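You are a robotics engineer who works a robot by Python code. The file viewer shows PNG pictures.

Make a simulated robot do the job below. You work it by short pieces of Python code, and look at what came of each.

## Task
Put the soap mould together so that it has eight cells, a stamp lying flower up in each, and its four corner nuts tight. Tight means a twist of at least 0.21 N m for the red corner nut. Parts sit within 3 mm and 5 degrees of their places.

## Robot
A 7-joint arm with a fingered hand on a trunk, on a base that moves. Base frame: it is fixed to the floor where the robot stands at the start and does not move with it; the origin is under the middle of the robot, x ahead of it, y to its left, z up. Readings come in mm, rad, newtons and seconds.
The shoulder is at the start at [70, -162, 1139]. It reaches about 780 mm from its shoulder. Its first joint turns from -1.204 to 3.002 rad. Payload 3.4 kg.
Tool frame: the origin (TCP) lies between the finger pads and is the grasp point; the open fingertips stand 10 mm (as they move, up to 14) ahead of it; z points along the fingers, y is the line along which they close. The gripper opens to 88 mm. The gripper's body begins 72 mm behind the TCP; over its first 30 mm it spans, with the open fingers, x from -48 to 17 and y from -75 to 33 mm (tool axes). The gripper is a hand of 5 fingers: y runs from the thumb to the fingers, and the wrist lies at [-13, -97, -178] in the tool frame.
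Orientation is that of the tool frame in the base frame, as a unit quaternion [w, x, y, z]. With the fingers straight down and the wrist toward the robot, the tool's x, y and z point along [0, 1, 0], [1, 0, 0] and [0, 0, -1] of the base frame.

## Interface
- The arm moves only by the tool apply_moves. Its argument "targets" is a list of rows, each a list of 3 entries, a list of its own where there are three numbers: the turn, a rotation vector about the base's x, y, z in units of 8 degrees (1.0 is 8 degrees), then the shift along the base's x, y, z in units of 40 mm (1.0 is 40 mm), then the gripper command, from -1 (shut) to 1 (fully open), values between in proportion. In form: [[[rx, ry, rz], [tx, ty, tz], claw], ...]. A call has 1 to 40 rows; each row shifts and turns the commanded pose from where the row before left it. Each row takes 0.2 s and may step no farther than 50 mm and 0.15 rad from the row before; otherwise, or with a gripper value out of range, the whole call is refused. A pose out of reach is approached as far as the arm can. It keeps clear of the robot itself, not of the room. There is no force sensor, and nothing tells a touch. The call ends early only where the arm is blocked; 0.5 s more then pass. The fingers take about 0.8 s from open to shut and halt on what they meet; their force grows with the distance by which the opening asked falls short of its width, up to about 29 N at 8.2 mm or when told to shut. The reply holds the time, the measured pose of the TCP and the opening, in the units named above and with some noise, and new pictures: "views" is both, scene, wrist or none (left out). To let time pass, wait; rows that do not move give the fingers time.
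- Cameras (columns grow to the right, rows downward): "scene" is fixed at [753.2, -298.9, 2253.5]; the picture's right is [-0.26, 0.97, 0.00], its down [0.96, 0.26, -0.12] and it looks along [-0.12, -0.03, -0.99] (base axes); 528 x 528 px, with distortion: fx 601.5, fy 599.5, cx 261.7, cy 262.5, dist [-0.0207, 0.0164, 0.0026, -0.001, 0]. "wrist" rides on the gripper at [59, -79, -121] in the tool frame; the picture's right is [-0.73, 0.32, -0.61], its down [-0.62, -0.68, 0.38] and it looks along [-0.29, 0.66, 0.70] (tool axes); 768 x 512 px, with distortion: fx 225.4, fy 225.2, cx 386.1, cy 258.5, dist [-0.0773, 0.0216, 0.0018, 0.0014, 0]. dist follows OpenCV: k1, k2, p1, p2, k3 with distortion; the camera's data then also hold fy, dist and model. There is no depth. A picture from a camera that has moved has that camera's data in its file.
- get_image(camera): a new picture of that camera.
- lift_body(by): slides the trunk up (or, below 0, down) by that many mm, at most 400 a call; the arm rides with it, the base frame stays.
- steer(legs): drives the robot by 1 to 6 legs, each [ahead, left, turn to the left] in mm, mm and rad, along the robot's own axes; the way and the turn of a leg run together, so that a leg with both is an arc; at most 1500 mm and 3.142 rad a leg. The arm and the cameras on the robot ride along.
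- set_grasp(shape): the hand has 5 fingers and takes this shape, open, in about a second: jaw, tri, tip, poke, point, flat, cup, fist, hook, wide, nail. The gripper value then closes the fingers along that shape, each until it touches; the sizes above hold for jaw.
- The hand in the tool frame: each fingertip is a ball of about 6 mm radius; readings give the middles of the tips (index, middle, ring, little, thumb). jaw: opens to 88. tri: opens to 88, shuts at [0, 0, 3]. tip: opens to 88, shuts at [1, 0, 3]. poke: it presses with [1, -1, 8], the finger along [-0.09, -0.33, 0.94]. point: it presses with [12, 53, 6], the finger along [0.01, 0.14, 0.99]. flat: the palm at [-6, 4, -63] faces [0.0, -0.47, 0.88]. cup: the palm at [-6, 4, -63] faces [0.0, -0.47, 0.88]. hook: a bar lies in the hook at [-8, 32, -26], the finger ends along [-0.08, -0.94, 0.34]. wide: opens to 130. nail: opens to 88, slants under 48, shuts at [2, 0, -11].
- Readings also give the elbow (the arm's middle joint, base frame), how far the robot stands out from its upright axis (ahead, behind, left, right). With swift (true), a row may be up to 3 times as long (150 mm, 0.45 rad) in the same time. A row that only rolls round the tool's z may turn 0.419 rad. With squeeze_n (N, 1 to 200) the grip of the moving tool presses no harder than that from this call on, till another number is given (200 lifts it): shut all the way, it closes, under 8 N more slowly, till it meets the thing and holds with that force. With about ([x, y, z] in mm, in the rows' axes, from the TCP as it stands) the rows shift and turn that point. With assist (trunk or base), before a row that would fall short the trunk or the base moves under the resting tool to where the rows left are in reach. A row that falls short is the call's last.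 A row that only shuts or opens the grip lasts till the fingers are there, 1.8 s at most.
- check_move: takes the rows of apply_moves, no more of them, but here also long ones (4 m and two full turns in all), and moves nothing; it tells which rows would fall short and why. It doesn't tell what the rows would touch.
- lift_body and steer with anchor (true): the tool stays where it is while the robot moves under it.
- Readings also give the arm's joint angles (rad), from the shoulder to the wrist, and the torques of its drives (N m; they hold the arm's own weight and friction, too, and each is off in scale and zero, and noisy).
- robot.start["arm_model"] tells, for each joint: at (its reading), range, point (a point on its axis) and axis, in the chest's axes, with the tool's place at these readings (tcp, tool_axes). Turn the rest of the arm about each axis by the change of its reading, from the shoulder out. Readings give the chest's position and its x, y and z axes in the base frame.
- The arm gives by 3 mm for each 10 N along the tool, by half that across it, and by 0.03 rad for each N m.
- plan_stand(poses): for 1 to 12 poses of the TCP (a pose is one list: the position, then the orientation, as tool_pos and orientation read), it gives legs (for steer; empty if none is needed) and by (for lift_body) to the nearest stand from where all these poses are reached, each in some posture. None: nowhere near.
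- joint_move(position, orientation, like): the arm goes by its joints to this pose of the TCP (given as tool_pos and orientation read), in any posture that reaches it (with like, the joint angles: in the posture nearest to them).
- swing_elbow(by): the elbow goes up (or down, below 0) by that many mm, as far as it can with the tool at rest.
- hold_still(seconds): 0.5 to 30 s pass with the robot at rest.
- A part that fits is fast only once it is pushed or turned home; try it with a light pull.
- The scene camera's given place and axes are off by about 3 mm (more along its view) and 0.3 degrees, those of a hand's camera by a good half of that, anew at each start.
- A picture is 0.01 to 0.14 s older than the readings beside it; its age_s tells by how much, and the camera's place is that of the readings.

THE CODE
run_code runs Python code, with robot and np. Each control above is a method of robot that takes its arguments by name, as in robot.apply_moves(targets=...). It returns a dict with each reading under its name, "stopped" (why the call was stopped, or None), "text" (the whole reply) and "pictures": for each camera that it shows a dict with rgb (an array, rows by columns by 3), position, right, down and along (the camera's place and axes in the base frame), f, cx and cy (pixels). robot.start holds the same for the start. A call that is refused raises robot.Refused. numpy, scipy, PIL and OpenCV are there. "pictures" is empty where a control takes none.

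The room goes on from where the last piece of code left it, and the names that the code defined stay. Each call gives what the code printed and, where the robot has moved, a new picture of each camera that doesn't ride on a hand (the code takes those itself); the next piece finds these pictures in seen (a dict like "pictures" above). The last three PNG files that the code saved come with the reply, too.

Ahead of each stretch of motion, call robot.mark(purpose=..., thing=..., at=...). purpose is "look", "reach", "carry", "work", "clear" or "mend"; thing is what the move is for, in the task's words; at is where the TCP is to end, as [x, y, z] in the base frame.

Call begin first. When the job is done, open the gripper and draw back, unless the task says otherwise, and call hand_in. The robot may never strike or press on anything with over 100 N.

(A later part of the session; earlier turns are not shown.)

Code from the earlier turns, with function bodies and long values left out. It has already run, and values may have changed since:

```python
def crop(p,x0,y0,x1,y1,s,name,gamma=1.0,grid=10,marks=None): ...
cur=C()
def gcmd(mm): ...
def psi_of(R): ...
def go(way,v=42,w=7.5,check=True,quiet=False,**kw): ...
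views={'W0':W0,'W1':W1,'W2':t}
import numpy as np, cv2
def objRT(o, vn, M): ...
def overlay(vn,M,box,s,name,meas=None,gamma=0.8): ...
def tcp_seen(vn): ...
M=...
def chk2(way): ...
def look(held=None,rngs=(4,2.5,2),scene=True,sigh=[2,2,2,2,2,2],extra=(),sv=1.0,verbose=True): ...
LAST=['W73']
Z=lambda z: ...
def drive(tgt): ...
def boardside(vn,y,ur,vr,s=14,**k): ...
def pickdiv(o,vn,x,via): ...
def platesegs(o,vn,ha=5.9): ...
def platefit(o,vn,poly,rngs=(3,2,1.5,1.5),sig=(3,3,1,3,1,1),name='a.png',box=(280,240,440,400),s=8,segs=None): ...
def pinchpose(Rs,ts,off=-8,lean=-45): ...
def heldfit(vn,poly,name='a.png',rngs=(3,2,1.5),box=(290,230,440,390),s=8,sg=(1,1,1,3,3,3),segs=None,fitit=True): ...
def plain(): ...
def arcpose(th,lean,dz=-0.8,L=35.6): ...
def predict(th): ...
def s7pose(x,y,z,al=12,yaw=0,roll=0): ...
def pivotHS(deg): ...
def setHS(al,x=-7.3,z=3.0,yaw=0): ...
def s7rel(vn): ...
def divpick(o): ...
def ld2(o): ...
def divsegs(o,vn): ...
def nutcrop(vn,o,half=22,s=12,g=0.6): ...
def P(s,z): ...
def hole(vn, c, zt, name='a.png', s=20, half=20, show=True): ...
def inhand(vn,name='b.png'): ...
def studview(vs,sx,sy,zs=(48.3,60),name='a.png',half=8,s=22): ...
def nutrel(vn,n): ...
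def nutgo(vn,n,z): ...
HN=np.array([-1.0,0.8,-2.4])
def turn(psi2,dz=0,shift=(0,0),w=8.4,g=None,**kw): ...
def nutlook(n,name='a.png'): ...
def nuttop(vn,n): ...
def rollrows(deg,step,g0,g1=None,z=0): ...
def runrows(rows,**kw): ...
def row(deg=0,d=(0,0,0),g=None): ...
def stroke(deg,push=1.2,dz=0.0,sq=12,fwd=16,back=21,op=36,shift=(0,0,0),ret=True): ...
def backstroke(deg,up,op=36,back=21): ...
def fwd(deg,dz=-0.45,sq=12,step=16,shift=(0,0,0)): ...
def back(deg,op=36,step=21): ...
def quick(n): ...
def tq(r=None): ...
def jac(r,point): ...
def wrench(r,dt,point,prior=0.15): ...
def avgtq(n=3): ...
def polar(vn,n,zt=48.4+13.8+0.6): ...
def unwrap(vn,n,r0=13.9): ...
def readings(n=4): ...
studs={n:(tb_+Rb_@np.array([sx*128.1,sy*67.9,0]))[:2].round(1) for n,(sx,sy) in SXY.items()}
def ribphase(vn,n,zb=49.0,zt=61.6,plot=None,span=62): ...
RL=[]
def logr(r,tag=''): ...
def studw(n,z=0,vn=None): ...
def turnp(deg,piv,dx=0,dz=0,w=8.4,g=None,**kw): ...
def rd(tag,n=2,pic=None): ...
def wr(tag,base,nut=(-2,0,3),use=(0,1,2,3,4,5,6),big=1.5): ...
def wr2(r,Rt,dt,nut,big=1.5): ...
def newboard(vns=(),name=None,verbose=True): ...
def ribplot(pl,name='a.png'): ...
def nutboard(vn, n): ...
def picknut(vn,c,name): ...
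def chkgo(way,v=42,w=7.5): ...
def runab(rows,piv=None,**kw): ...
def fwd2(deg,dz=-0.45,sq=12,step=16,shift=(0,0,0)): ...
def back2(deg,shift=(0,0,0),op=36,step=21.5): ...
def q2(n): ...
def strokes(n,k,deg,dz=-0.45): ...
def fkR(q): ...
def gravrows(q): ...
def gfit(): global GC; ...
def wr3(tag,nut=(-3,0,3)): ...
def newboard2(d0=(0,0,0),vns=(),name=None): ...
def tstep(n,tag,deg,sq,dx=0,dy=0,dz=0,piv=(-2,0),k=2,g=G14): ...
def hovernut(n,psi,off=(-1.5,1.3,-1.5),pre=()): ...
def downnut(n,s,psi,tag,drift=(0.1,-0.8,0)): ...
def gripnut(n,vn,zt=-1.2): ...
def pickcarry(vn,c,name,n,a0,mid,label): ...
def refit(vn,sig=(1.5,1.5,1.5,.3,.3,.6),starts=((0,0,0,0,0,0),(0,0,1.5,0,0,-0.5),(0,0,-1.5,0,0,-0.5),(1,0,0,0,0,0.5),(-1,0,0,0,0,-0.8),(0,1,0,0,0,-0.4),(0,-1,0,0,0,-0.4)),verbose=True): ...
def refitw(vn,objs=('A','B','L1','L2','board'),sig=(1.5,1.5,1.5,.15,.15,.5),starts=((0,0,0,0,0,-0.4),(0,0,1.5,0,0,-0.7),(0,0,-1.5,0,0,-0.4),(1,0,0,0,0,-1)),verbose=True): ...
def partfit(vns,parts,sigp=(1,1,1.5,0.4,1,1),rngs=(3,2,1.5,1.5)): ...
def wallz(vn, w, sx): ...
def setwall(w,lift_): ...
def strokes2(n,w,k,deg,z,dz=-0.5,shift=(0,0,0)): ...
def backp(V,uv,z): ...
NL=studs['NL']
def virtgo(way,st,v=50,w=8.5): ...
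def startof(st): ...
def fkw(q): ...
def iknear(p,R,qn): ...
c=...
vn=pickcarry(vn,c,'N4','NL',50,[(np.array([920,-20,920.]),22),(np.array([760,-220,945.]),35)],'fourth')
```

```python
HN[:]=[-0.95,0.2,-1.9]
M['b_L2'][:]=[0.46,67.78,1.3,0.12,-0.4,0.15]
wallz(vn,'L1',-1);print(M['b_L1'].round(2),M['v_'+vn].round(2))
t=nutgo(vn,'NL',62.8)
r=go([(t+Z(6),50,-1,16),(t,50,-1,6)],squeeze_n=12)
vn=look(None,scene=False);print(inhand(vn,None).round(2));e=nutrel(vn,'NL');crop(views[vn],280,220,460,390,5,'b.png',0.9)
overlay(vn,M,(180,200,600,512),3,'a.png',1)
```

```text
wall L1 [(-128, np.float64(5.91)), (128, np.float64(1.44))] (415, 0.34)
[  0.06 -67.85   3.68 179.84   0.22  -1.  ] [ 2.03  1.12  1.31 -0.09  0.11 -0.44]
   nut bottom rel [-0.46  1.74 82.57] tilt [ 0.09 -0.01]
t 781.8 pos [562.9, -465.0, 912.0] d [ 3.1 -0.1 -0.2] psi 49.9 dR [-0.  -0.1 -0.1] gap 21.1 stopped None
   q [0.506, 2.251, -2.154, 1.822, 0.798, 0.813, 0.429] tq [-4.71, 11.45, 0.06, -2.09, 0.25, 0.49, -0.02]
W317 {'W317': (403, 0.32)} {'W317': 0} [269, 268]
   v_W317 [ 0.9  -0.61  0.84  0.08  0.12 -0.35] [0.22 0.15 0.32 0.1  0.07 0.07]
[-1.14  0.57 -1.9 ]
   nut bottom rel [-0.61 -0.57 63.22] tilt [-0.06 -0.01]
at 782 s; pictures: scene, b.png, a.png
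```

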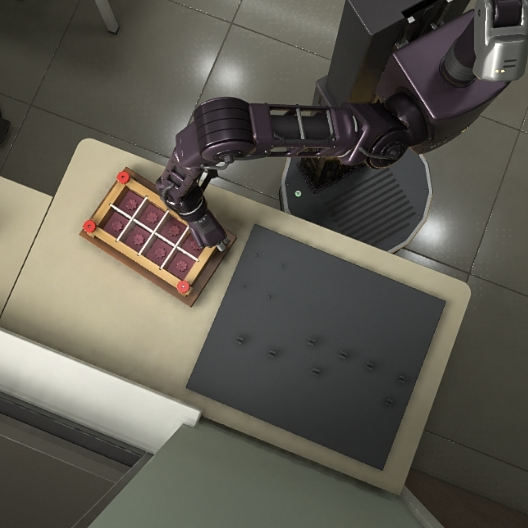

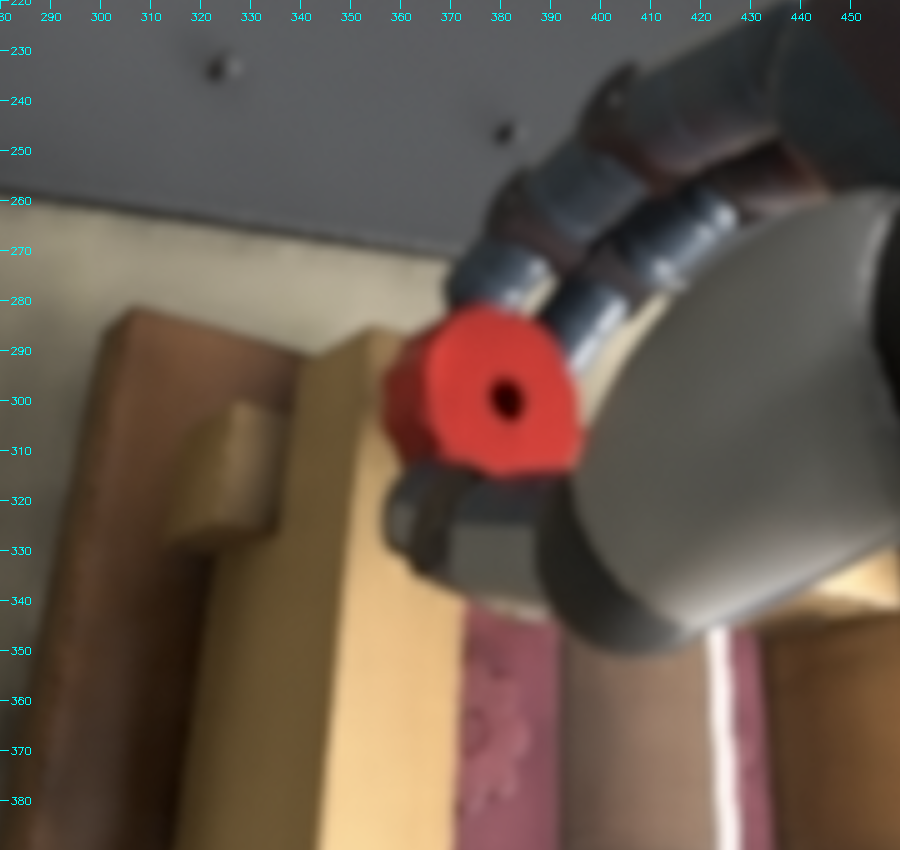

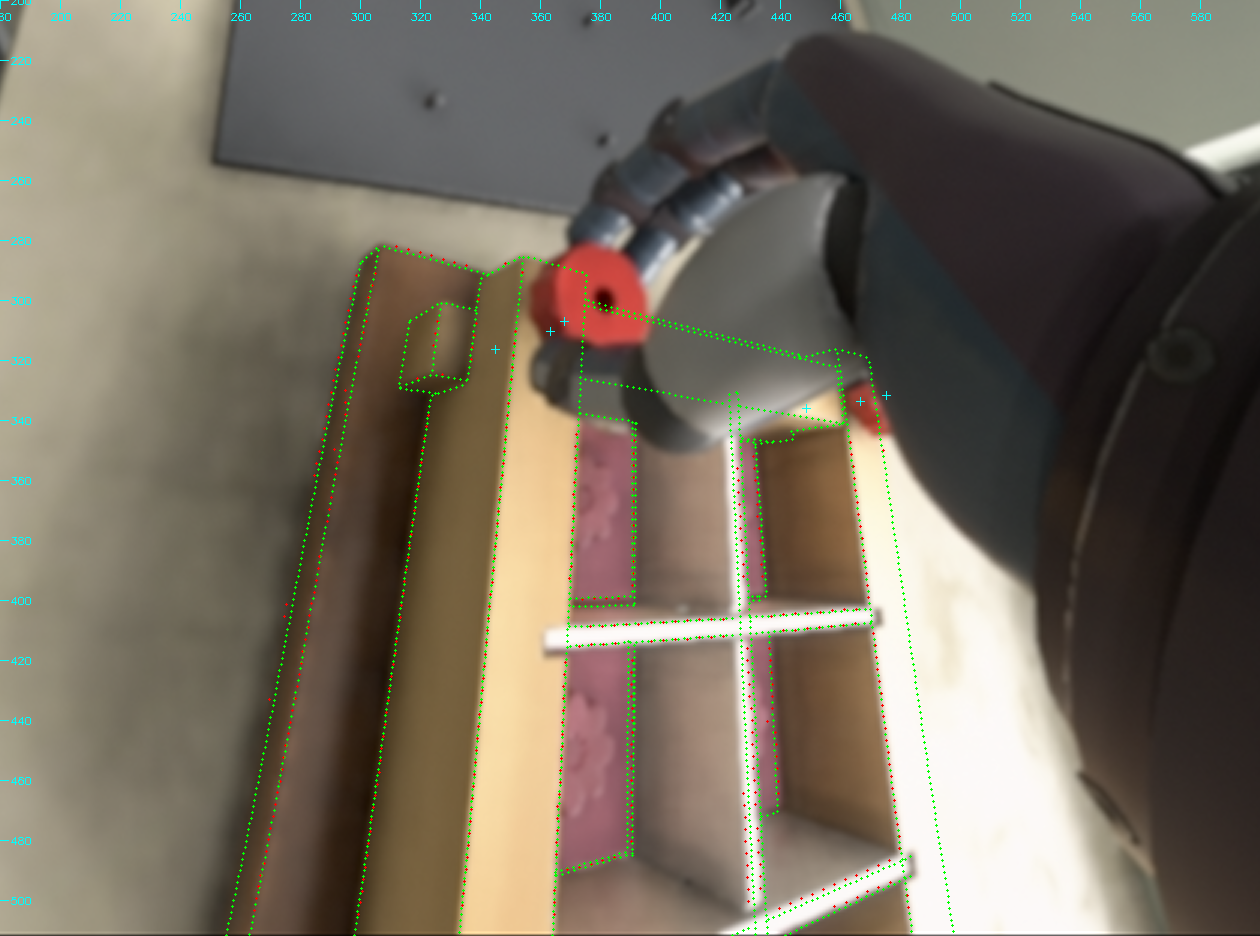

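```python
M['b_LD'][:]=[-0.2,0.1,4.1,0.08,-0.1,0.1]
Rb_,tb_=objRT('board',vn,M)
t=cur.p+Rb_@np.array([0.55,0.75,0])
rd('pre5',1);wr3('pre5')
r=go([(t-Z(1.5),50,-1,5),(t-Z(7),50,-1,1.9)],squeeze_n=12)
vn,e=nutlook('NL','b.png');rd('on5',1);f=wr3('on5');wr('on5','pre5');print(nuttop(vn,'NL'))
if e[2]<57.8 and np.hypot(f[0],f[1])<3:
    robot.mark(purpose='work',thing='red corner nut (near left): screw on',at=[float(cur.p[0]),float(cur.p[1]),float(cur.p[2]-5)])
    r=go([(cur.p-Z(e[2]-51.0),50,-1,1.7)],squeeze_n=12)
    vn,e=nutlook('NL','b.png');rd('on6',1);f=wr3('on6');wr('on6','pre5');wallz(vn,'L1',-1);print(nuttop(vn,'NL'))
```

```text
pre5 dpsi -0.13 tq [-4.71, 11.45, 0.06, -2.09, 0.25, 0.49, -0.02] tips [[7.3, 15.9], [-7.0, 17.6], [-0.1, -17.5]]
pre5 Fx,Fy,T [[-0.53, -0.04, -0.03]] mean T -0.028
t 782.9 pos [563.0, -465.2, 907.2] d [2.6 0.5 2. ] psi 49.9 dR [-0.  -0.1 -0.1] gap 21.2 stopped None
   q [0.522, 2.232, -2.168, 1.806, 0.803, 0.812, 0.424] tq [-4.35, 11.27, 0.17, -2.64, 0.43, 0.35, -0.06]
   nut bottom rel [ 0.09  0.36 56.37] tilt [0.05 0.  ]
   W318 v [ 2.02  0.33  1.38  0.11  0.08 -0.43] hole in hand [-0.95  0.7  -1.9 ] psi seen-cmd -0.38 cmd-seen [-3.81 -0.47 -2.83] [[7.3, 15.9, 3.5], [-7.0, 17.6, 2.9], [1.6, -17.3, 1.4]]
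on5 dpsi -0.13 tq [-4.35, 11.27, 0.17, -2.64, 0.43, 0.35, -0.06] tips [[7.3, 15.9], [-7.0, 17.6], [1.6, -17.3]]
on5 Fx,Fy,T [[-2.08, -0.1, -0.02]] mean T -0.017
on5 F [-1.5  0.3  0.7] T 0.011 +- 0.038 res [-0.21  0.22  0.16  0.08 -0.   -0.    0.  ]
(np.float64(57.17), -0.04)
t 784.0 pos [564.2, -465.5, 905.3] d [3.8 0.2 5.4] psi 49.8 dR [ 0.1 -0.1 -0.2] gap 21.2 stopped None
   q [0.534, 2.225, -2.178, 1.801, 0.808, 0.808, 0.417] tq [-4.3, 9.05, -0.97, -2.34, 0.03, -0.1, -0.07]
   nut bottom rel [-0.1   0.13 53.35] tilt [-0.13  0.11]
   W319 v [ 1.98  0.43  0.98  0.09  0.08 -0.27] hole in hand [-1.1   1.28 -1.9 ] psi seen-cmd -0.37 cmd-seen [-3.62 -0.69 -5.18] [[7.3, 15.9, 3.5], [-7.3, 16.5, 2.7], [1.6, -17.3, 1.4]]
on6 dpsi -0.24 tq [-4.3, 9.05, -0.97, -2.34, 0.03, -0.1, -0.07] tips [[7.3, 15.9], [-7.3, 16.5], [1.6, -17.3]]
on6 Fx,Fy,T [[-0.73, -3.61, -0.05]] mean T -0.048
on6 F [ 0.1 -1.   4.7] T -0.019 +- 0.038 res [-0.53  1.19  0.26  0.36  0.    0.   -0.  ]
      wall L1 [(-128, np.float64(5.98)), (128, np.float64(1.23))] (395, 0.33)
(np.float64(55.19), -0.51)
at 784 s; pictures: scene, b.png
```

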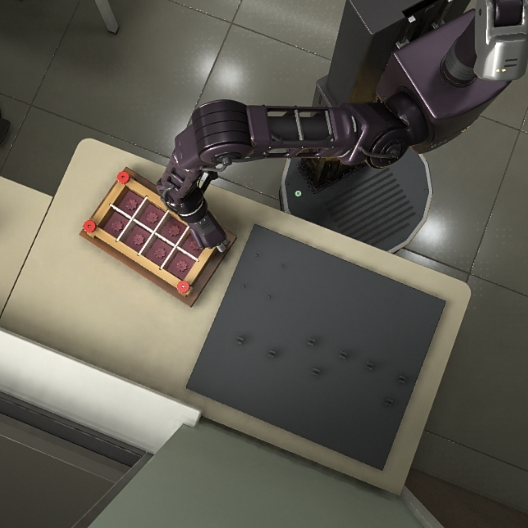

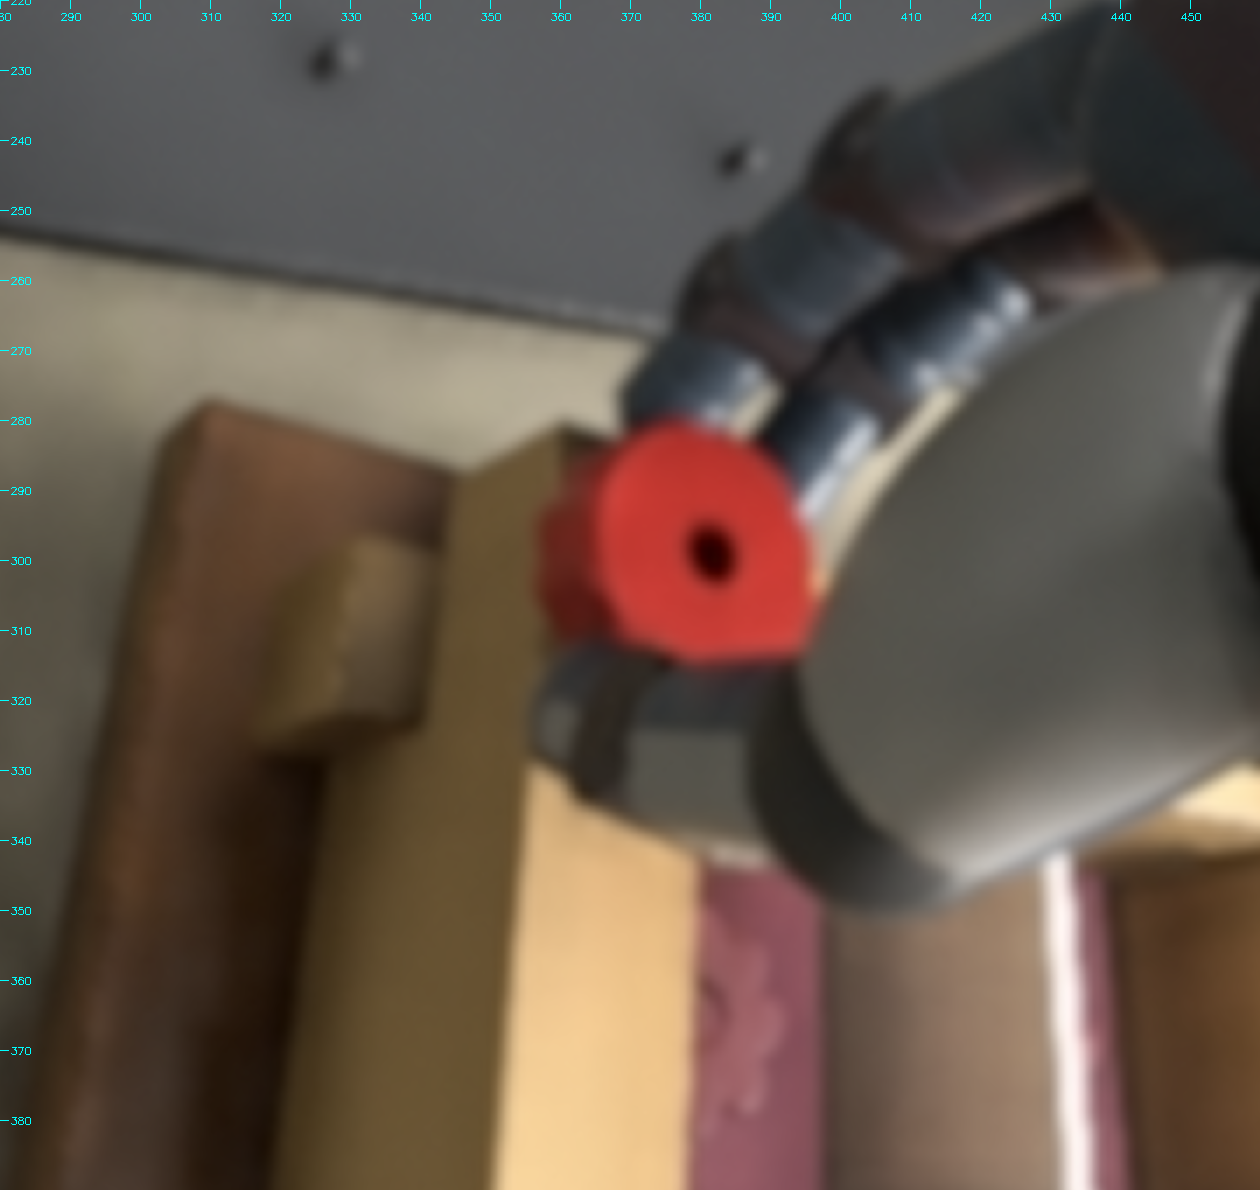

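```python
PV=np.array([-1.0,-0.4,0])
r=turnp(-24,PV,dz=-2.0,g=-1,squeeze_n=18)
vn,s,z=q2('NL');rd('d1',1);wr3('d1');wr('d1','pre5');wallz(vn,'L1',-1);print(nuttop(vn,'NL'))
crop(views[vn],280,220,460,390,5,'b.png',0.9)
```

```text
t 785.0 pos [564.2, -464.6, 902.7] d [3.4 0.9 4.8] psi 25.9 dR [-0.  -0.5 -0.1] gap 20.8 stopped None
   q [0.675, 2.342, -2.211, 1.972, 1.126, 0.538, 0.384] tq [-4.65, 6.82, -0.08, -1.7, 0.22, -0.14, -0.1]
     W320 stud in tool [-0.73  0.61] tcp z 52.4 nut z 54.18 0.04 hole [-1.96  2.16] dpsi -0.09 tq [0.22, -0.14, -0.1] [[7.9, 15.0], [-8.4, 15.6], [1.0, -15.5]]
d1 dpsi -0.11 tq [-4.65, 6.82, -0.08, -1.7, 0.22, -0.14, -0.1] tips [[7.9, 15.0], [-8.4, 15.6], [1.0, -15.5]]
d1 Fx,Fy,T [[-2.76, -2.89, -0.01]] mean T -0.013
d1 F [-0.9  1.6  8.6] T -0.010 +- 0.038 res [ 0.6   2.29 -0.25 -0.2  -0.03  0.03  0.  ]
      wall L1 [(-128, np.float64(5.28)), (128, np.float64(2.01))] (347, 0.25)
(np.float64(53.77), 0.16)
at 785 s; pictures: scene, b.png
```

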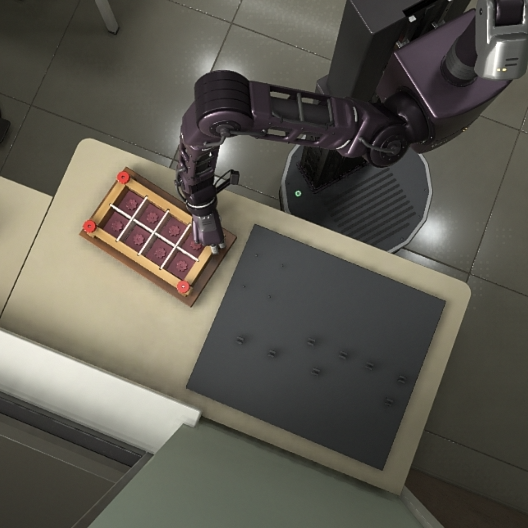

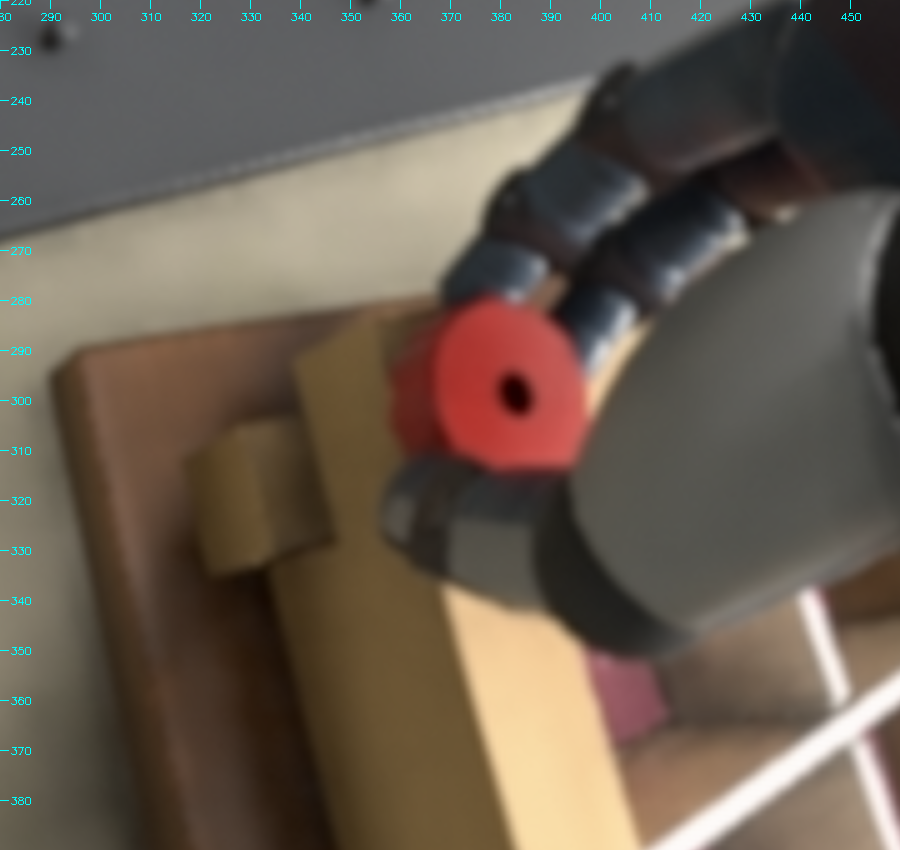

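```python
r=runab(rollrows(-126,12,-1),squeeze_n=18)
if r is not None:
    vn,s,z=q2('NL');rd('d2',1);wr3('d2');wallz(vn,'L1',-1);print(nuttop(vn,'NL'))
    crop(views[vn],280,220,460,390,5,'b.png',0.9)
    for d in (180,190,200,210):
        print(d,robot.check_move(targets=rollrows(d,21.5,gcmd(36))+rollrows(-d,16,-1))['text'][:100])
```

```text
t 787.8 pos [564.5, -464.2, 901.6] d [2.7 3.  3.7] psi -100.1 dR [ 0.2 -0.  -0.1] gap 20.1 stopped None
   q [-1.065, 2.443, -1.133, 2.251, 2.834, 0.276, 1.74] tq [4.51, 4.63, -3.32, -1.02, 0.14, 0.16, 0.02]
     W321 stud in tool [-1.24  0.27] tcp z 50.8 nut z 53.64 -0.43 hole [-2.64  2.78] dpsi -0.15 tq [0.14, 0.16, 0.02] [[7.8, 13.8], [-7.7, 14.5], [0.3, -17.1]]
d2 dpsi -0.10 tq [4.51, 4.63, -3.32, -1.02, 0.14, 0.16, 0.02] tips [[7.8, 13.8], [-7.7, 14.5], [0.3, -17.1]]
d2 Fx,Fy,T [[0.76, -0.45, -0.02]] mean T -0.025
      wall L1 [(-128, np.float64(5.09)), (128, np.float64(1.64))] (511, 0.39)
(np.float64(53.47), -0.5)
180 every row is in reach
fingertips at the last pose, as now bent (base frame): [[570.0, -482.0, 897.0]
190 every row is in reach
fingertips at the last pose, as now bent (base frame): [[570.0, -482.0, 897.0]
200 every row is in reach
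fingertips at the last pose, as now bent (base frame): [[570.0, -481.0, 897.0]
210 every row is in reach
fingertips at the last pose, as now bent (base frame): [[570.0, -482.0, 897.0]
at 788 s; pictures: scene, b.png
```

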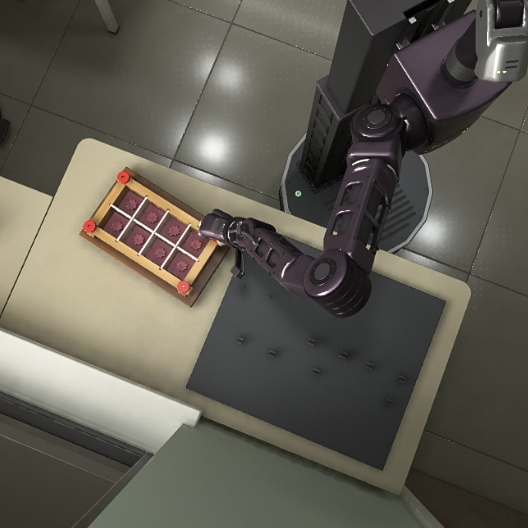

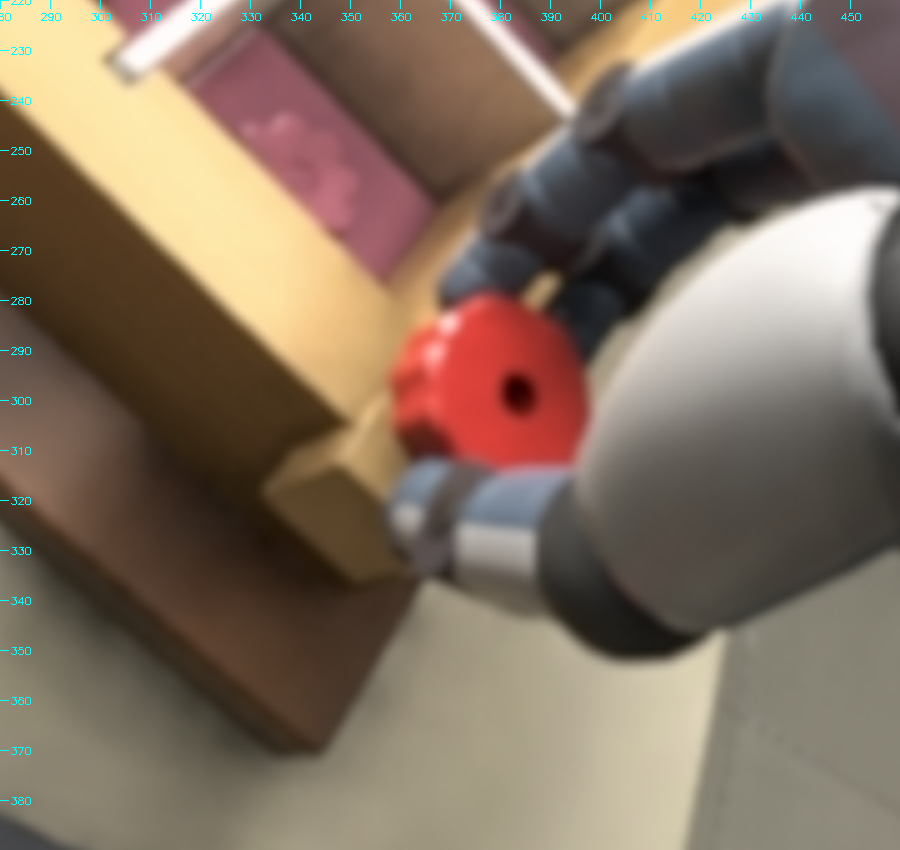

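```python
r=runab([row(0,Z(3.3),-1),row(0,(0,0,0),gcmd(36))]+rollrows(200,21.5,gcmd(36))[:-1]+[row(20,(0,0,0),gcmd(32))],squeeze_n=18)
vn,s,z=q2('NL');wallz(vn,'L1',-1);print(nuttop(vn,'NL'),psi_of(cur.R))
crop(views[vn],280,220,460,390,5,'b.png',0.9)
```

```text
t 791.5 pos [563.0, -466.2, 903.0] d [3.2 0.2 1.8] psi 99.9 dR [ 0.1 -0.2 -0.1] gap 33.4 stopped None
   q [-0.141, 2.005, -1.806, 1.545, 0.623, 1.239, -0.052] tq [-2.01, 13.54, -2.43, -2.37, 0.12, 0.6, 0.06]
     W322 stud in tool [-0.68  0.63] tcp z 52.8 nut z 54.23 0.1 hole [-1.83  1.94] dpsi -0.31 tq [0.12, 0.6, 0.06] [[6.9, 21.9], [-6.8, 22.0], [0.2, -23.1]]
      wall L1 [(-128, np.float64(5.58)), (128, np.float64(0.87))] (497, 0.26)
(np.float64(54.26), 0.49) 99.99999999999997
at 791 s; pictures: scene, b.png
```

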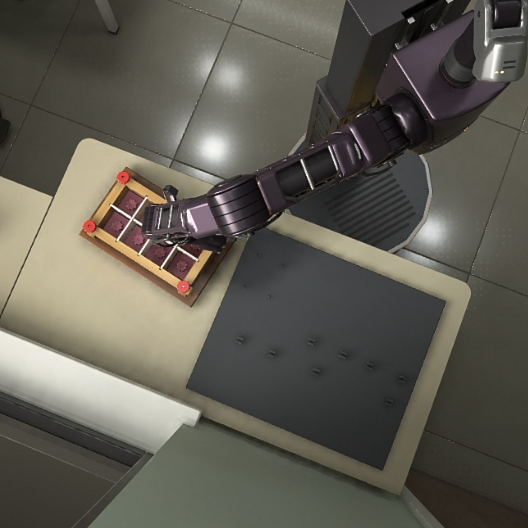

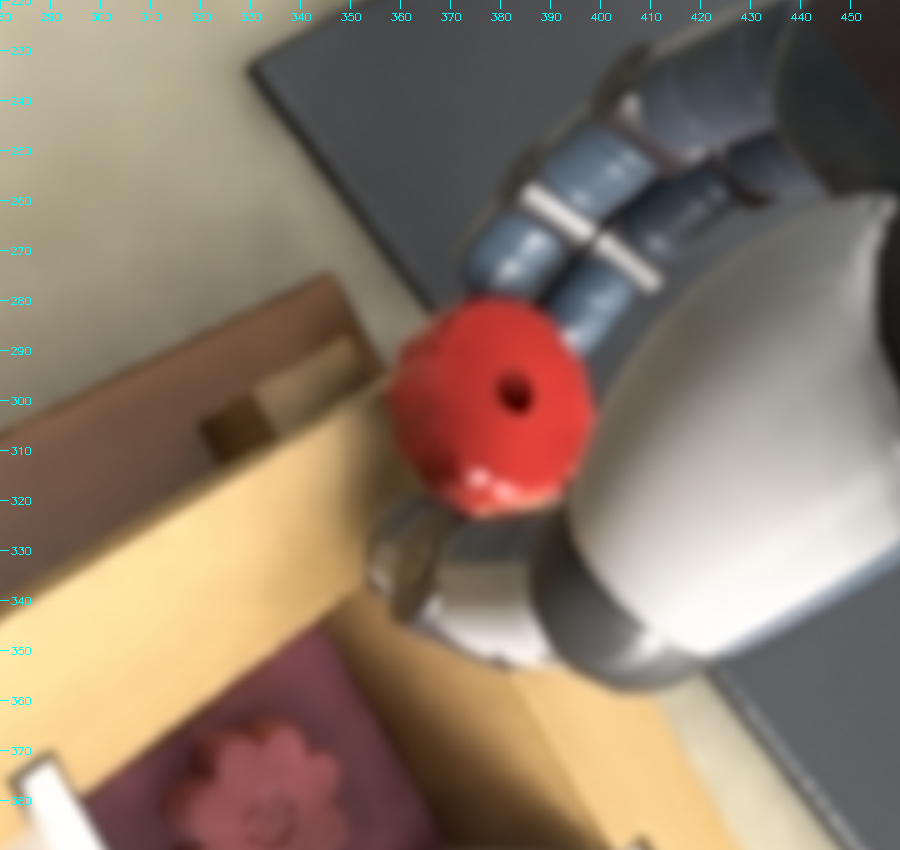

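```python
sh=cur.R@np.array([0.0,0.8,0])+Z(0.8)
r=runab([row(0,sh,gcmd(32)),row(0,(0,0,0),-1),row(0,Z(-2.5),-1),row(-4,Z(-2.5),-1),row(-8,Z(-0.8),-1)],squeeze_n=20)
vn,s,z=q2('NL');RL.append(('d3',cur.r,cur.p.copy(),cur.R.copy()));wr3('d3');wallz(vn,'L1',-1);print(nuttop(vn,'NL'),cur.r['joint torques'])
crop(views[vn],280,220,460,390,5,'b.png',0.9)
```

```text
t 793.3 pos [562.3, -465.0, 900.2] d [2.6 0.4 4. ] psi 87.9 dR [ 0.2 -0.2 -0.1] gap 19.7 stopped None
   q [-0.11, 2.002, -1.876, 1.587, 0.766, 1.23, 0.005] tq [-0.63, 10.7, -1.56, -2.69, 0.52, -0.22, -0.11]
     W323 stud in tool [-1.45 -1.06] tcp z 50.4 nut z 54.37 0.47 hole [-4.25  1.73] dpsi -0.32 tq [0.52, -0.22, -0.11] [[7.7, 14.3], [-6.7, 15.5], [-0.2, -15.8]]
d3 Fx,Fy,T [[-2.75, -4.45, -0.01]] mean T -0.011
      wall L1 [(-128, np.float64(4.51)), (128, np.float64(1.05))] (347, 0.19)
(np.float64(54.24), 0.66) [-0.63, 10.7, -1.56, -2.69, 0.52, -0.22, -0.11]
at 793 s; pictures: scene, b.png
```

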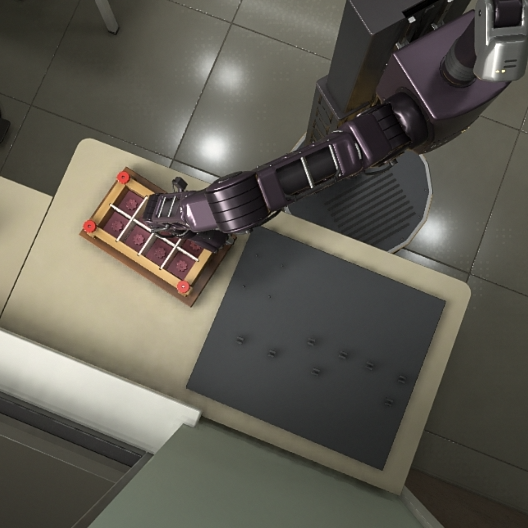

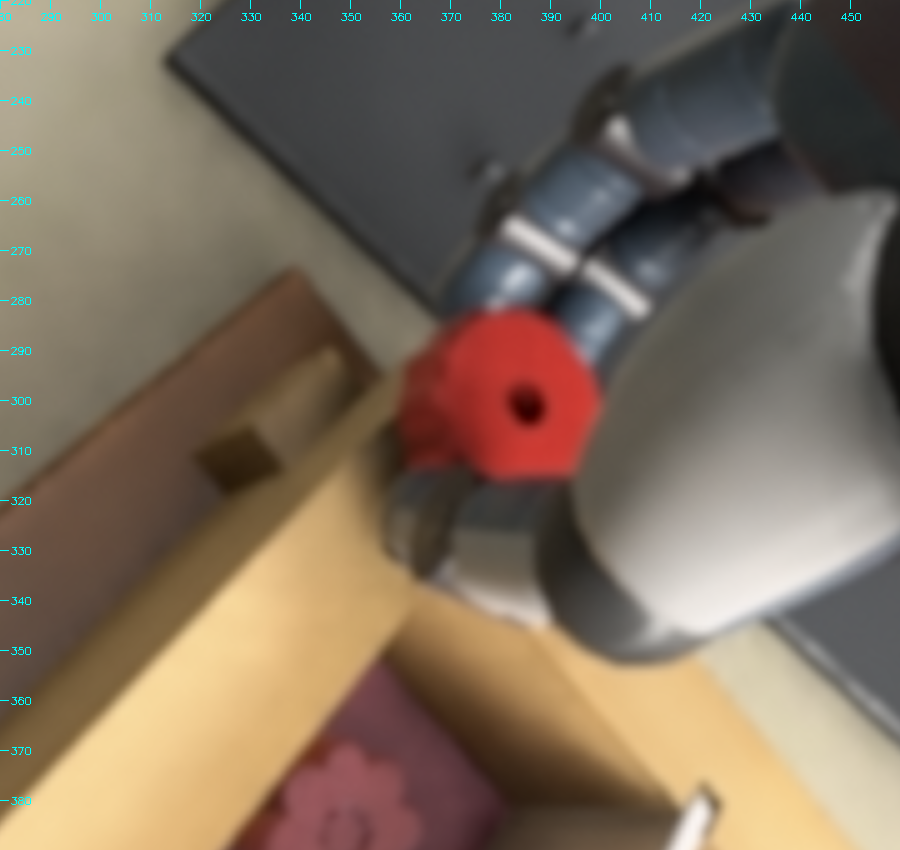

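```python
r=runab([row(-8,Z(1.0),-1)]+rollrows(-180,15,-1),squeeze_n=20)
vn,s,z=q2('NL');RL.append(('d4',cur.r,cur.p.copy(),cur.R.copy()));wr3('d4');wallz(vn,'L1',-1);print(nuttop(vn,'NL'))
crop(views[vn],280,220,460,390,5,'a.png',0.9)
r=runab([row(0,Z(3.0),-1),row(0,(0,0,0),gcmd(36))]+rollrows(180,21.5,gcmd(36))+[row(20,(0,0,0),gcmd(32))],squeeze_n=18)
vn,s,z=q2('NL');wallz(vn,'L1',-1);print(nuttop(vn,'NL'),psi_of(cur.R))
crop(views[vn],280,220,460,390,5,'b.png',0.9)
```

```text
t 796.9 pos [566.9, -465.2, 900.6] d [5.3 1.2 3.4] psi -100.0 dR [-0.4  0.4  0. ] gap 18.6 stopped None
   q [-1.077, 2.452, -1.122, 2.253, 2.862, 0.274, 1.721] tq [3.33, 3.41, -2.53, 1.57, -0.14, -0.97, -0.11]
     W324 stud in tool [-3.24 -0.26] tcp z 49.3 nut z 53.22 -0.37 hole [-5.41  3.12] dpsi 0.08 tq [-0.14, -0.97, -0.11] [[7.0, 13.4], [-8.5, 15.0], [-0.2, -15.8]]
d4 Fx,Fy,T [[-5.03, -2.6, 0.06]] mean T 0.061
      wall L1 [(-128, np.float64(4.67)), (128, np.float64(0.89))] (474, 0.38)
(np.float64(53.18), -0.38)
t 800.4 pos [563.0, -466.3, 901.4] d [ 3.3 -0.7  1.2] psi 100.1 dR [ 0.  -0.2  0.1] gap 31.2 stopped None
   q [-0.154, 1.998, -1.796, 1.546, 0.628, 1.232, -0.058] tq [-1.05, 13.76, -2.5, -2.63, 0.12, 0.61, -0.01]
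     W325 stud in tool [ 0.59 -0.56] tcp z 50.3 nut z 52.3 1.04 hole [-1.56  0.46] dpsi -0.08 tq [0.12, 0.61, -0.01] [[6.5, 22.1], [-7.7, 20.5], [0.2, -20.5]]
      wall L1 [(-128, np.float64(1.27)), (128, np.float64(1.14))] (482, 0.16)
(np.float64(52.38), 1.25) 99.99999999999997
at 800 s; pictures: scene, a.png, b.png
```

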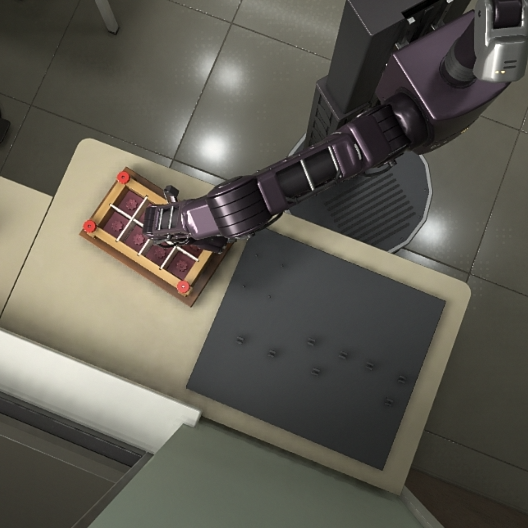

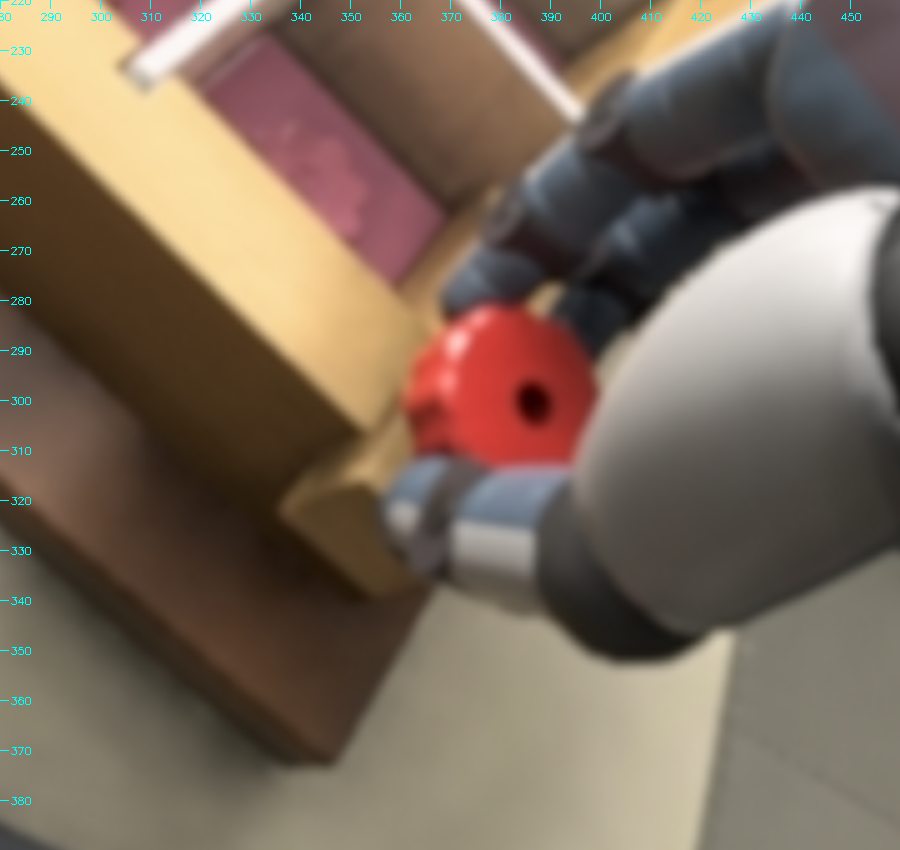

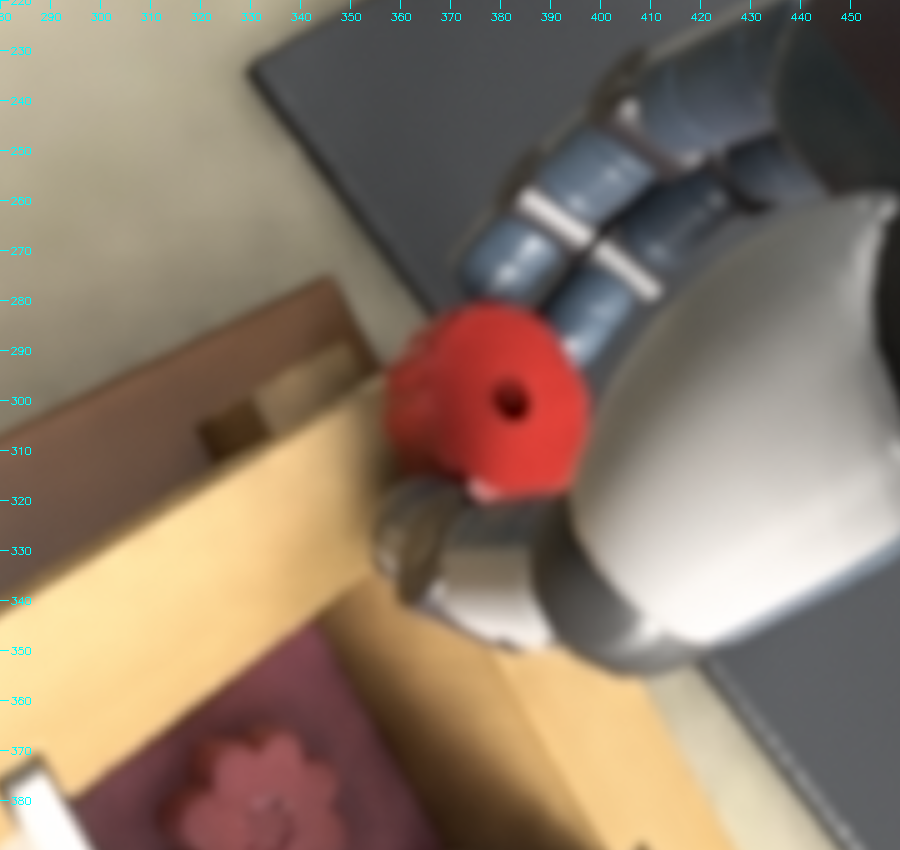

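```python
M['b_L1'][:]=[0.03,-68.2,3.0,179.88,0.25,-0.8];setwall('L1',3.8)
r=fwd2(200,dz=-0.3,shift=Z(0.5));setwall('L1',3.3);vn,s,z=q2('NL');RL.append(('d5',cur.r,cur.p.copy(),cur.R.copy()));wr3('d5')
vn=strokes2('NL','L1',3,200,52.5,dz=-0.55)
crop(views[LAST[0]],280,220,460,390,5,'a.png',0.9)
```

```text
t 804.7 pos [565.2, -465.4, 901.7] d [3.6 1.  1.3] psi -100.2 dR [ 0.   0.  -0.2] gap 17.0 stopped None
   q [-1.063, 2.45, -1.133, 2.26, 2.855, 0.278, 1.724] tq [3.81, 4.85, -3.51, -0.24, 0.17, -0.08, -0.03]
     W326 stud in tool [-1.62 -0.38] tcp z 50.5 nut z 52.68 -0.36 hole [-2.76  1.7 ] dpsi -0.26 tq [0.17, -0.08, -0.03] [[7.5, 13.3], [-7.2, 15.3], [-1.1, -18.3]]
d5 Fx,Fy,T [[-0.3, 1.3, -0.06]] mean T -0.063
t 808.0 pos [562.2, -465.4, 901.5] d [2.5 0.2 1.1] psi 100.2 dR [ 0.2 -0.1  0.2] gap 31.9 stopped None
   q [-0.206, 1.998, -1.777, 1.548, 0.654, 1.253, -0.08] tq [-1.05, 13.64, -2.62, -2.61, 0.12, 0.64, 0.06]
     W327 stud in tool [ 0.48 -0.58] tcp z 50.8 nut z 51.86 1.03 hole [-1.17 -0.15] dpsi 0.02 tq [0.12, 0.64, 0.06] [[8.1, 21.9], [-7.3, 22.2], [0.1, -21.0]]
t 812.3 pos [565.2, -465.5, 900.5] d [3.6 0.9 0.7] psi -100.4 dR [ 0.   0.6 -0.4] gap 21.3 stopped None
   q [-1.065, 2.447, -1.126, 2.253, 2.871, 0.265, 1.71] tq [3.97, 5.86, -3.4, 0.44, 0.14, -0.13, 0.04]
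     W328 stud in tool [-1.5  -0.43] tcp z 50.1 nut z 51.94 -0.42 hole [-2.45  1.43] dpsi -0.47 tq [0.14, -0.13, 0.04] [[7.4, 13.7], [-8.2, 15.4], [-0.4, -18.5]]
k329 Fx,Fy,T [[-0.53, -0.52, 0.05]] mean T 0.052
t 815.6 pos [564.1, -465.1, 901.8] d [4.4 0.5 2. ] psi 100.0 dR [ 0.1 -0.3 -0. ] gap 31.4 stopped None
   q [-0.204, 1.993, -1.777, 1.548, 0.663, 1.246, -0.082] tq [-1.79, 14.33, -2.39, -2.24, 0.1, 0.61, 0.07]
     W329 stud in tool [-0.36 -0.97] tcp z 51.2 nut z 52.21 -0.44 hole [-0.79  0.32] dpsi -0.22 tq [0.1, 0.61, 0.07] [[6.9, 21.7], [-6.0, 21.8], [-0.9, -23.8]]
t 820.0 pos [564.3, -463.2, 900.6] d [2.7 3.2 1.3] psi -100.4 dR [ 0.1  0.3 -0.4] gap 19.4 stopped None
   q [-1.075, 2.447, -1.122, 2.255, 2.843, 0.276, 1.744] tq [4.79, 6.57, -3.87, -1.22, 0.19, 0.4, 0.07]
     W330 stud in tool [-0.36  0.13] tcp z 50.1 nut z 51.51 -0.39 hole [-1.03  1.63] dpsi -0.5 tq [0.19, 0.4, 0.07] [[6.4, 15.6], [-7.2, 16.0], [0.3, -16.6]]
k331 Fx,Fy,T [[1.98, -0.63, -0.01]] mean T -0.009
t 823.3 pos [563.9, -465.5, 900.0] d [4.2 0.1 0.7] psi 100.1 dR [ 0.3 -0.4  0.1] gap 31.1 stopped None
   q [-0.213, 1.995, -1.773, 1.548, 0.667, 1.251, -0.087] tq [-1.76, 13.35, -2.09, -2.73, -0.05, 0.65, 0.06]
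     W331 stud in tool [-0.78 -1.55] tcp z 49.6 nut z 51.11 -0.55 hole [-1.41  0.12] dpsi -0.21 tq [-0.05, 0.65, 0.06] [[6.8, 23.1], [-7.2, 21.6], [-0.4, -23.0]]
t 828.2 pos [565.1, -464.9, 900.0] d [3.5 1.5 1.3] psi -100.3 dR [-0.3  0.4 -0.3] gap 19.1 stopped None
   q [-1.077, 2.449, -1.122, 2.257, 2.854, 0.276, 1.737] tq [4.31, 5.25, -3.51, -0.42, 0.17, 0.08, -0.01]
     W332 stud in tool [-0.87 -0.29] tcp z 48.7 nut z 50.98 -0.31 hole [-2.08  1.81] dpsi -0.49 tq [0.17, 0.08, -0.01] [[8.0, 14.5], [-6.7, 15.8], [0.9, -18.5]]
k333 Fx,Fy,T [[0.45, 0.81, -0.06]] mean T -0.063
at 828 s; pictures: scene, a.png
```

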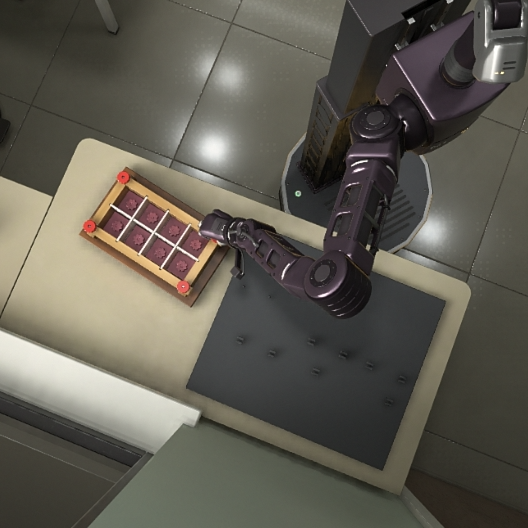

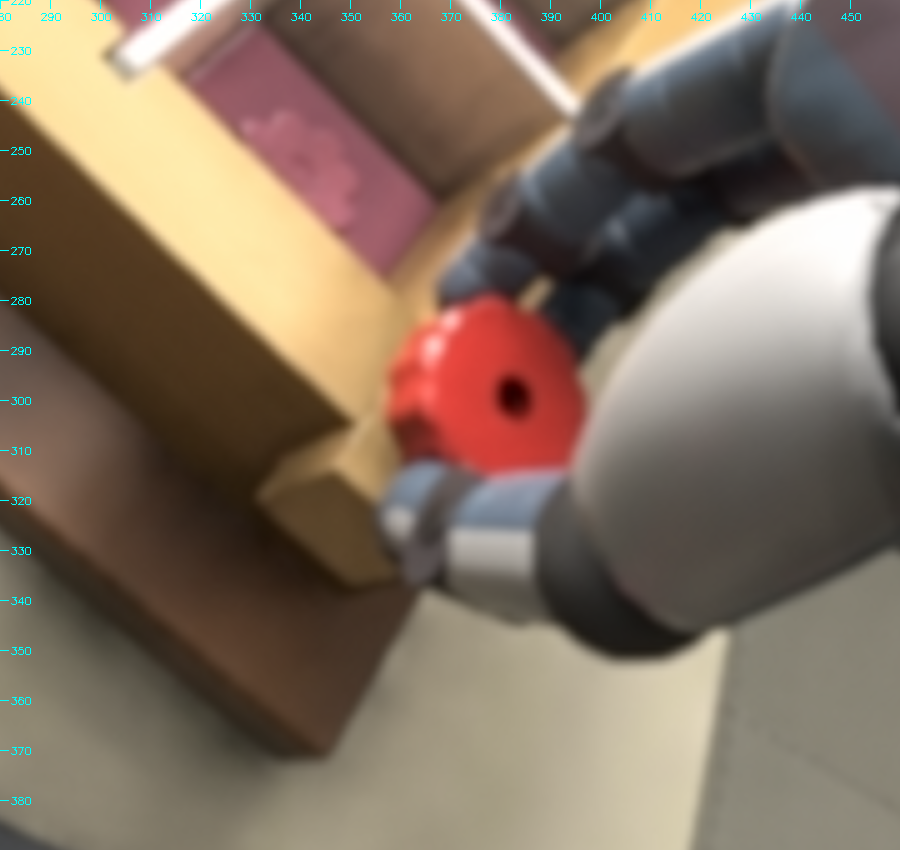

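```python
vn=strokes2('NL','L1',2,200,50.7,dz=-0.4)
crop(views[LAST[0]],280,220,460,390,5,'a.png',0.9)
```

```text
t 831.6 pos [562.7, -464.1, 900.4] d [3.  1.5 1.7] psi 100.0 dR [ 0.4 -0.4 -0. ] gap 32.0 stopped None
   q [-0.215, 1.993, -1.773, 1.545, 0.667, 1.255, -0.086] tq [-1.27, 13.32, -2.61, -2.49, 0.11, 0.65, 0.07]
     W333 stud in tool [-0.64 -1.13] tcp z 49.9 nut z 51.03 -0.46 hole [-1.15  0.3 ] dpsi -0.12 tq [0.11, 0.65, 0.07] [[7.3, 22.1], [-6.6, 22.3], [-0.1, -21.8]]
t 835.6 pos [564.9, -463.9, 900.0] d [3.3 2.5 1.7] psi -100.3 dR [-0.1  0.1 -0.3] gap 19.6 stopped None
   q [-1.087, 2.443, -1.108, 2.251, 2.869, 0.281, 1.728] tq [4.95, 5.74, -3.73, -0.63, 0.12, 0.05, 0.02]
     W334 stud in tool [-1.27  0.56] tcp z 48.7 nut z 50.34 -0.62 hole [-1.92  2.45] dpsi 0.22 tq [0.12, 0.05, 0.02] [[8.4, 15.4], [-8.2, 15.2], [-0.3, -17.4]]
k335 Fx,Fy,T [[0.2, -0.78, 0.0]] mean T 0.000
t 839.5 pos [563.3, -464.4, 899.9] d [3.6 1.2 1.6] psi 99.6 dR [ 0.3 -0.3 -0.4] gap 32.5 stopped None
   q [-0.216, 1.993, -1.773, 1.553, 0.675, 1.248, -0.089] tq [-0.85, 13.44, -2.7, -2.29, 0.09, 0.5, -0.01]
     W335 stud in tool [-1.03 -1.56] tcp z 48.7 nut z 49.72 -0.56 hole [-1.45 -0.17] dpsi -0.59 tq [0.09, 0.5, -0.01] [[6.7, 21.6], [-7.6, 22.1], [0.2, -22.6]]
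t 844.2 pos [567.4, -465.8, 899.6] d [5.8 0.6 1.7] psi -100.3 dR [-0.3  0.4 -0.3] gap 13.7 stopped None
   q [-1.082, 2.45, -1.119, 2.255, 2.861, 0.279, 1.731] tq [4.55, 3.49, -2.93, 2.62, -0.33, -1.26, -0.2]
     W336 stud in tool [-6.41 -2.03] tcp z 47.8 nut z 49.26 11.17 hole [2.68 8.57] dpsi -0.78 tq [-0.33, -1.26, -0.2] [[6.1, 5.6], [-8.1, 14.1], [4.3, -4.2]]
k337 Fx,Fy,T [[-6.83, -4.38, 0.04]] mean T 0.037
off centre
at 844 s; pictures: scene, a.png
```

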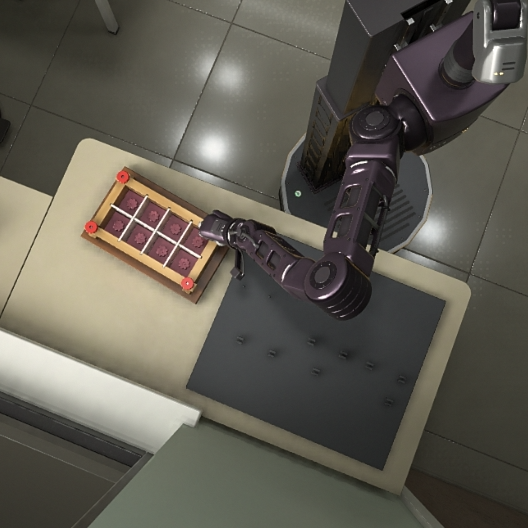

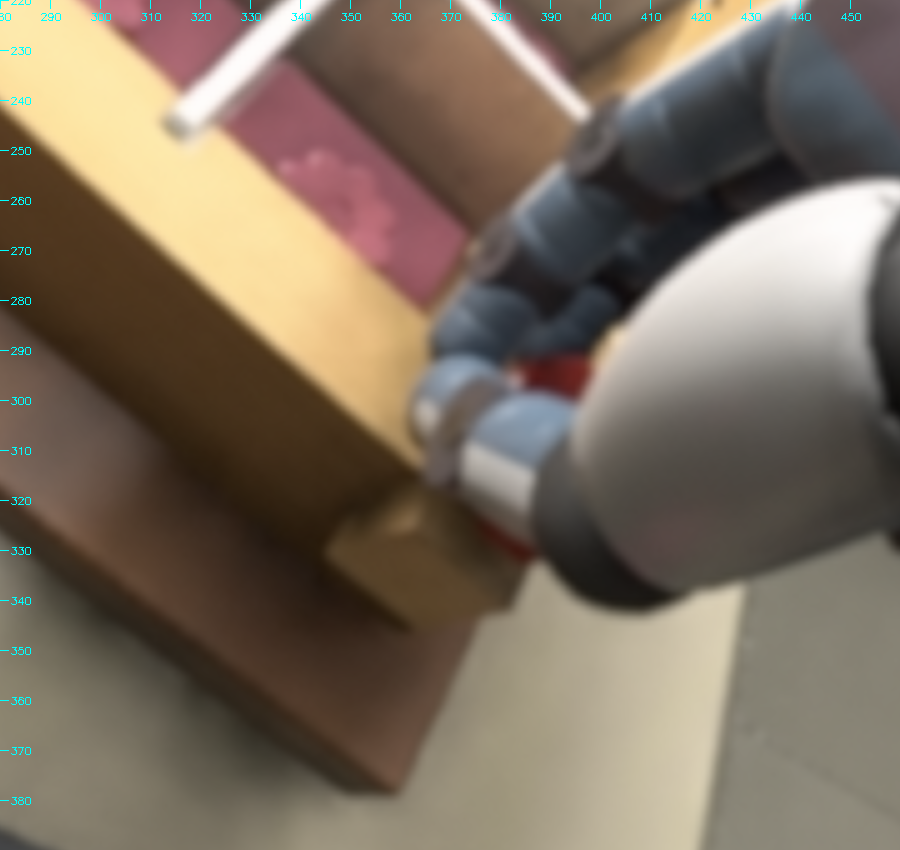

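```python
setwall('L1',0.2)
sn=newboard2((0,3,3),['W336'],'b.png')
ps,Rs=tcp_seen('W336');s=Rs.T@(studw('NL',59.4,'W336')-ps);print(s.round(2),studs,cur.r['fingertips'])
```

```text
S337 [ 585.84 -605.57  839.79 -105.38] change [-4.72  2.57  2.27] from start [-2.6  9.9 -5.2] {'S337': (529, 0.2)}
W336 {'W336': (478, 0.46)} [-0.33  0.37  0.49 -0.22 -0.12 -0.1 ]
[-12.72  -0.11   0.39] {'NL': array([ 554.4, -464. ]), 'FL': array([ 685.3, -500.1]), 'NR': array([ 486.4, -711.1]), 'FR': array([ 617.3, -747.1])} [[6.1, 5.6, 0.5], [-8.1, 14.1, 4.0], [-21.6, -5.0, -55.3], [-31.1, -4.4, -59.3], [4.3, -4.2, -0.7]]
at 844 s; pictures: b.png
```

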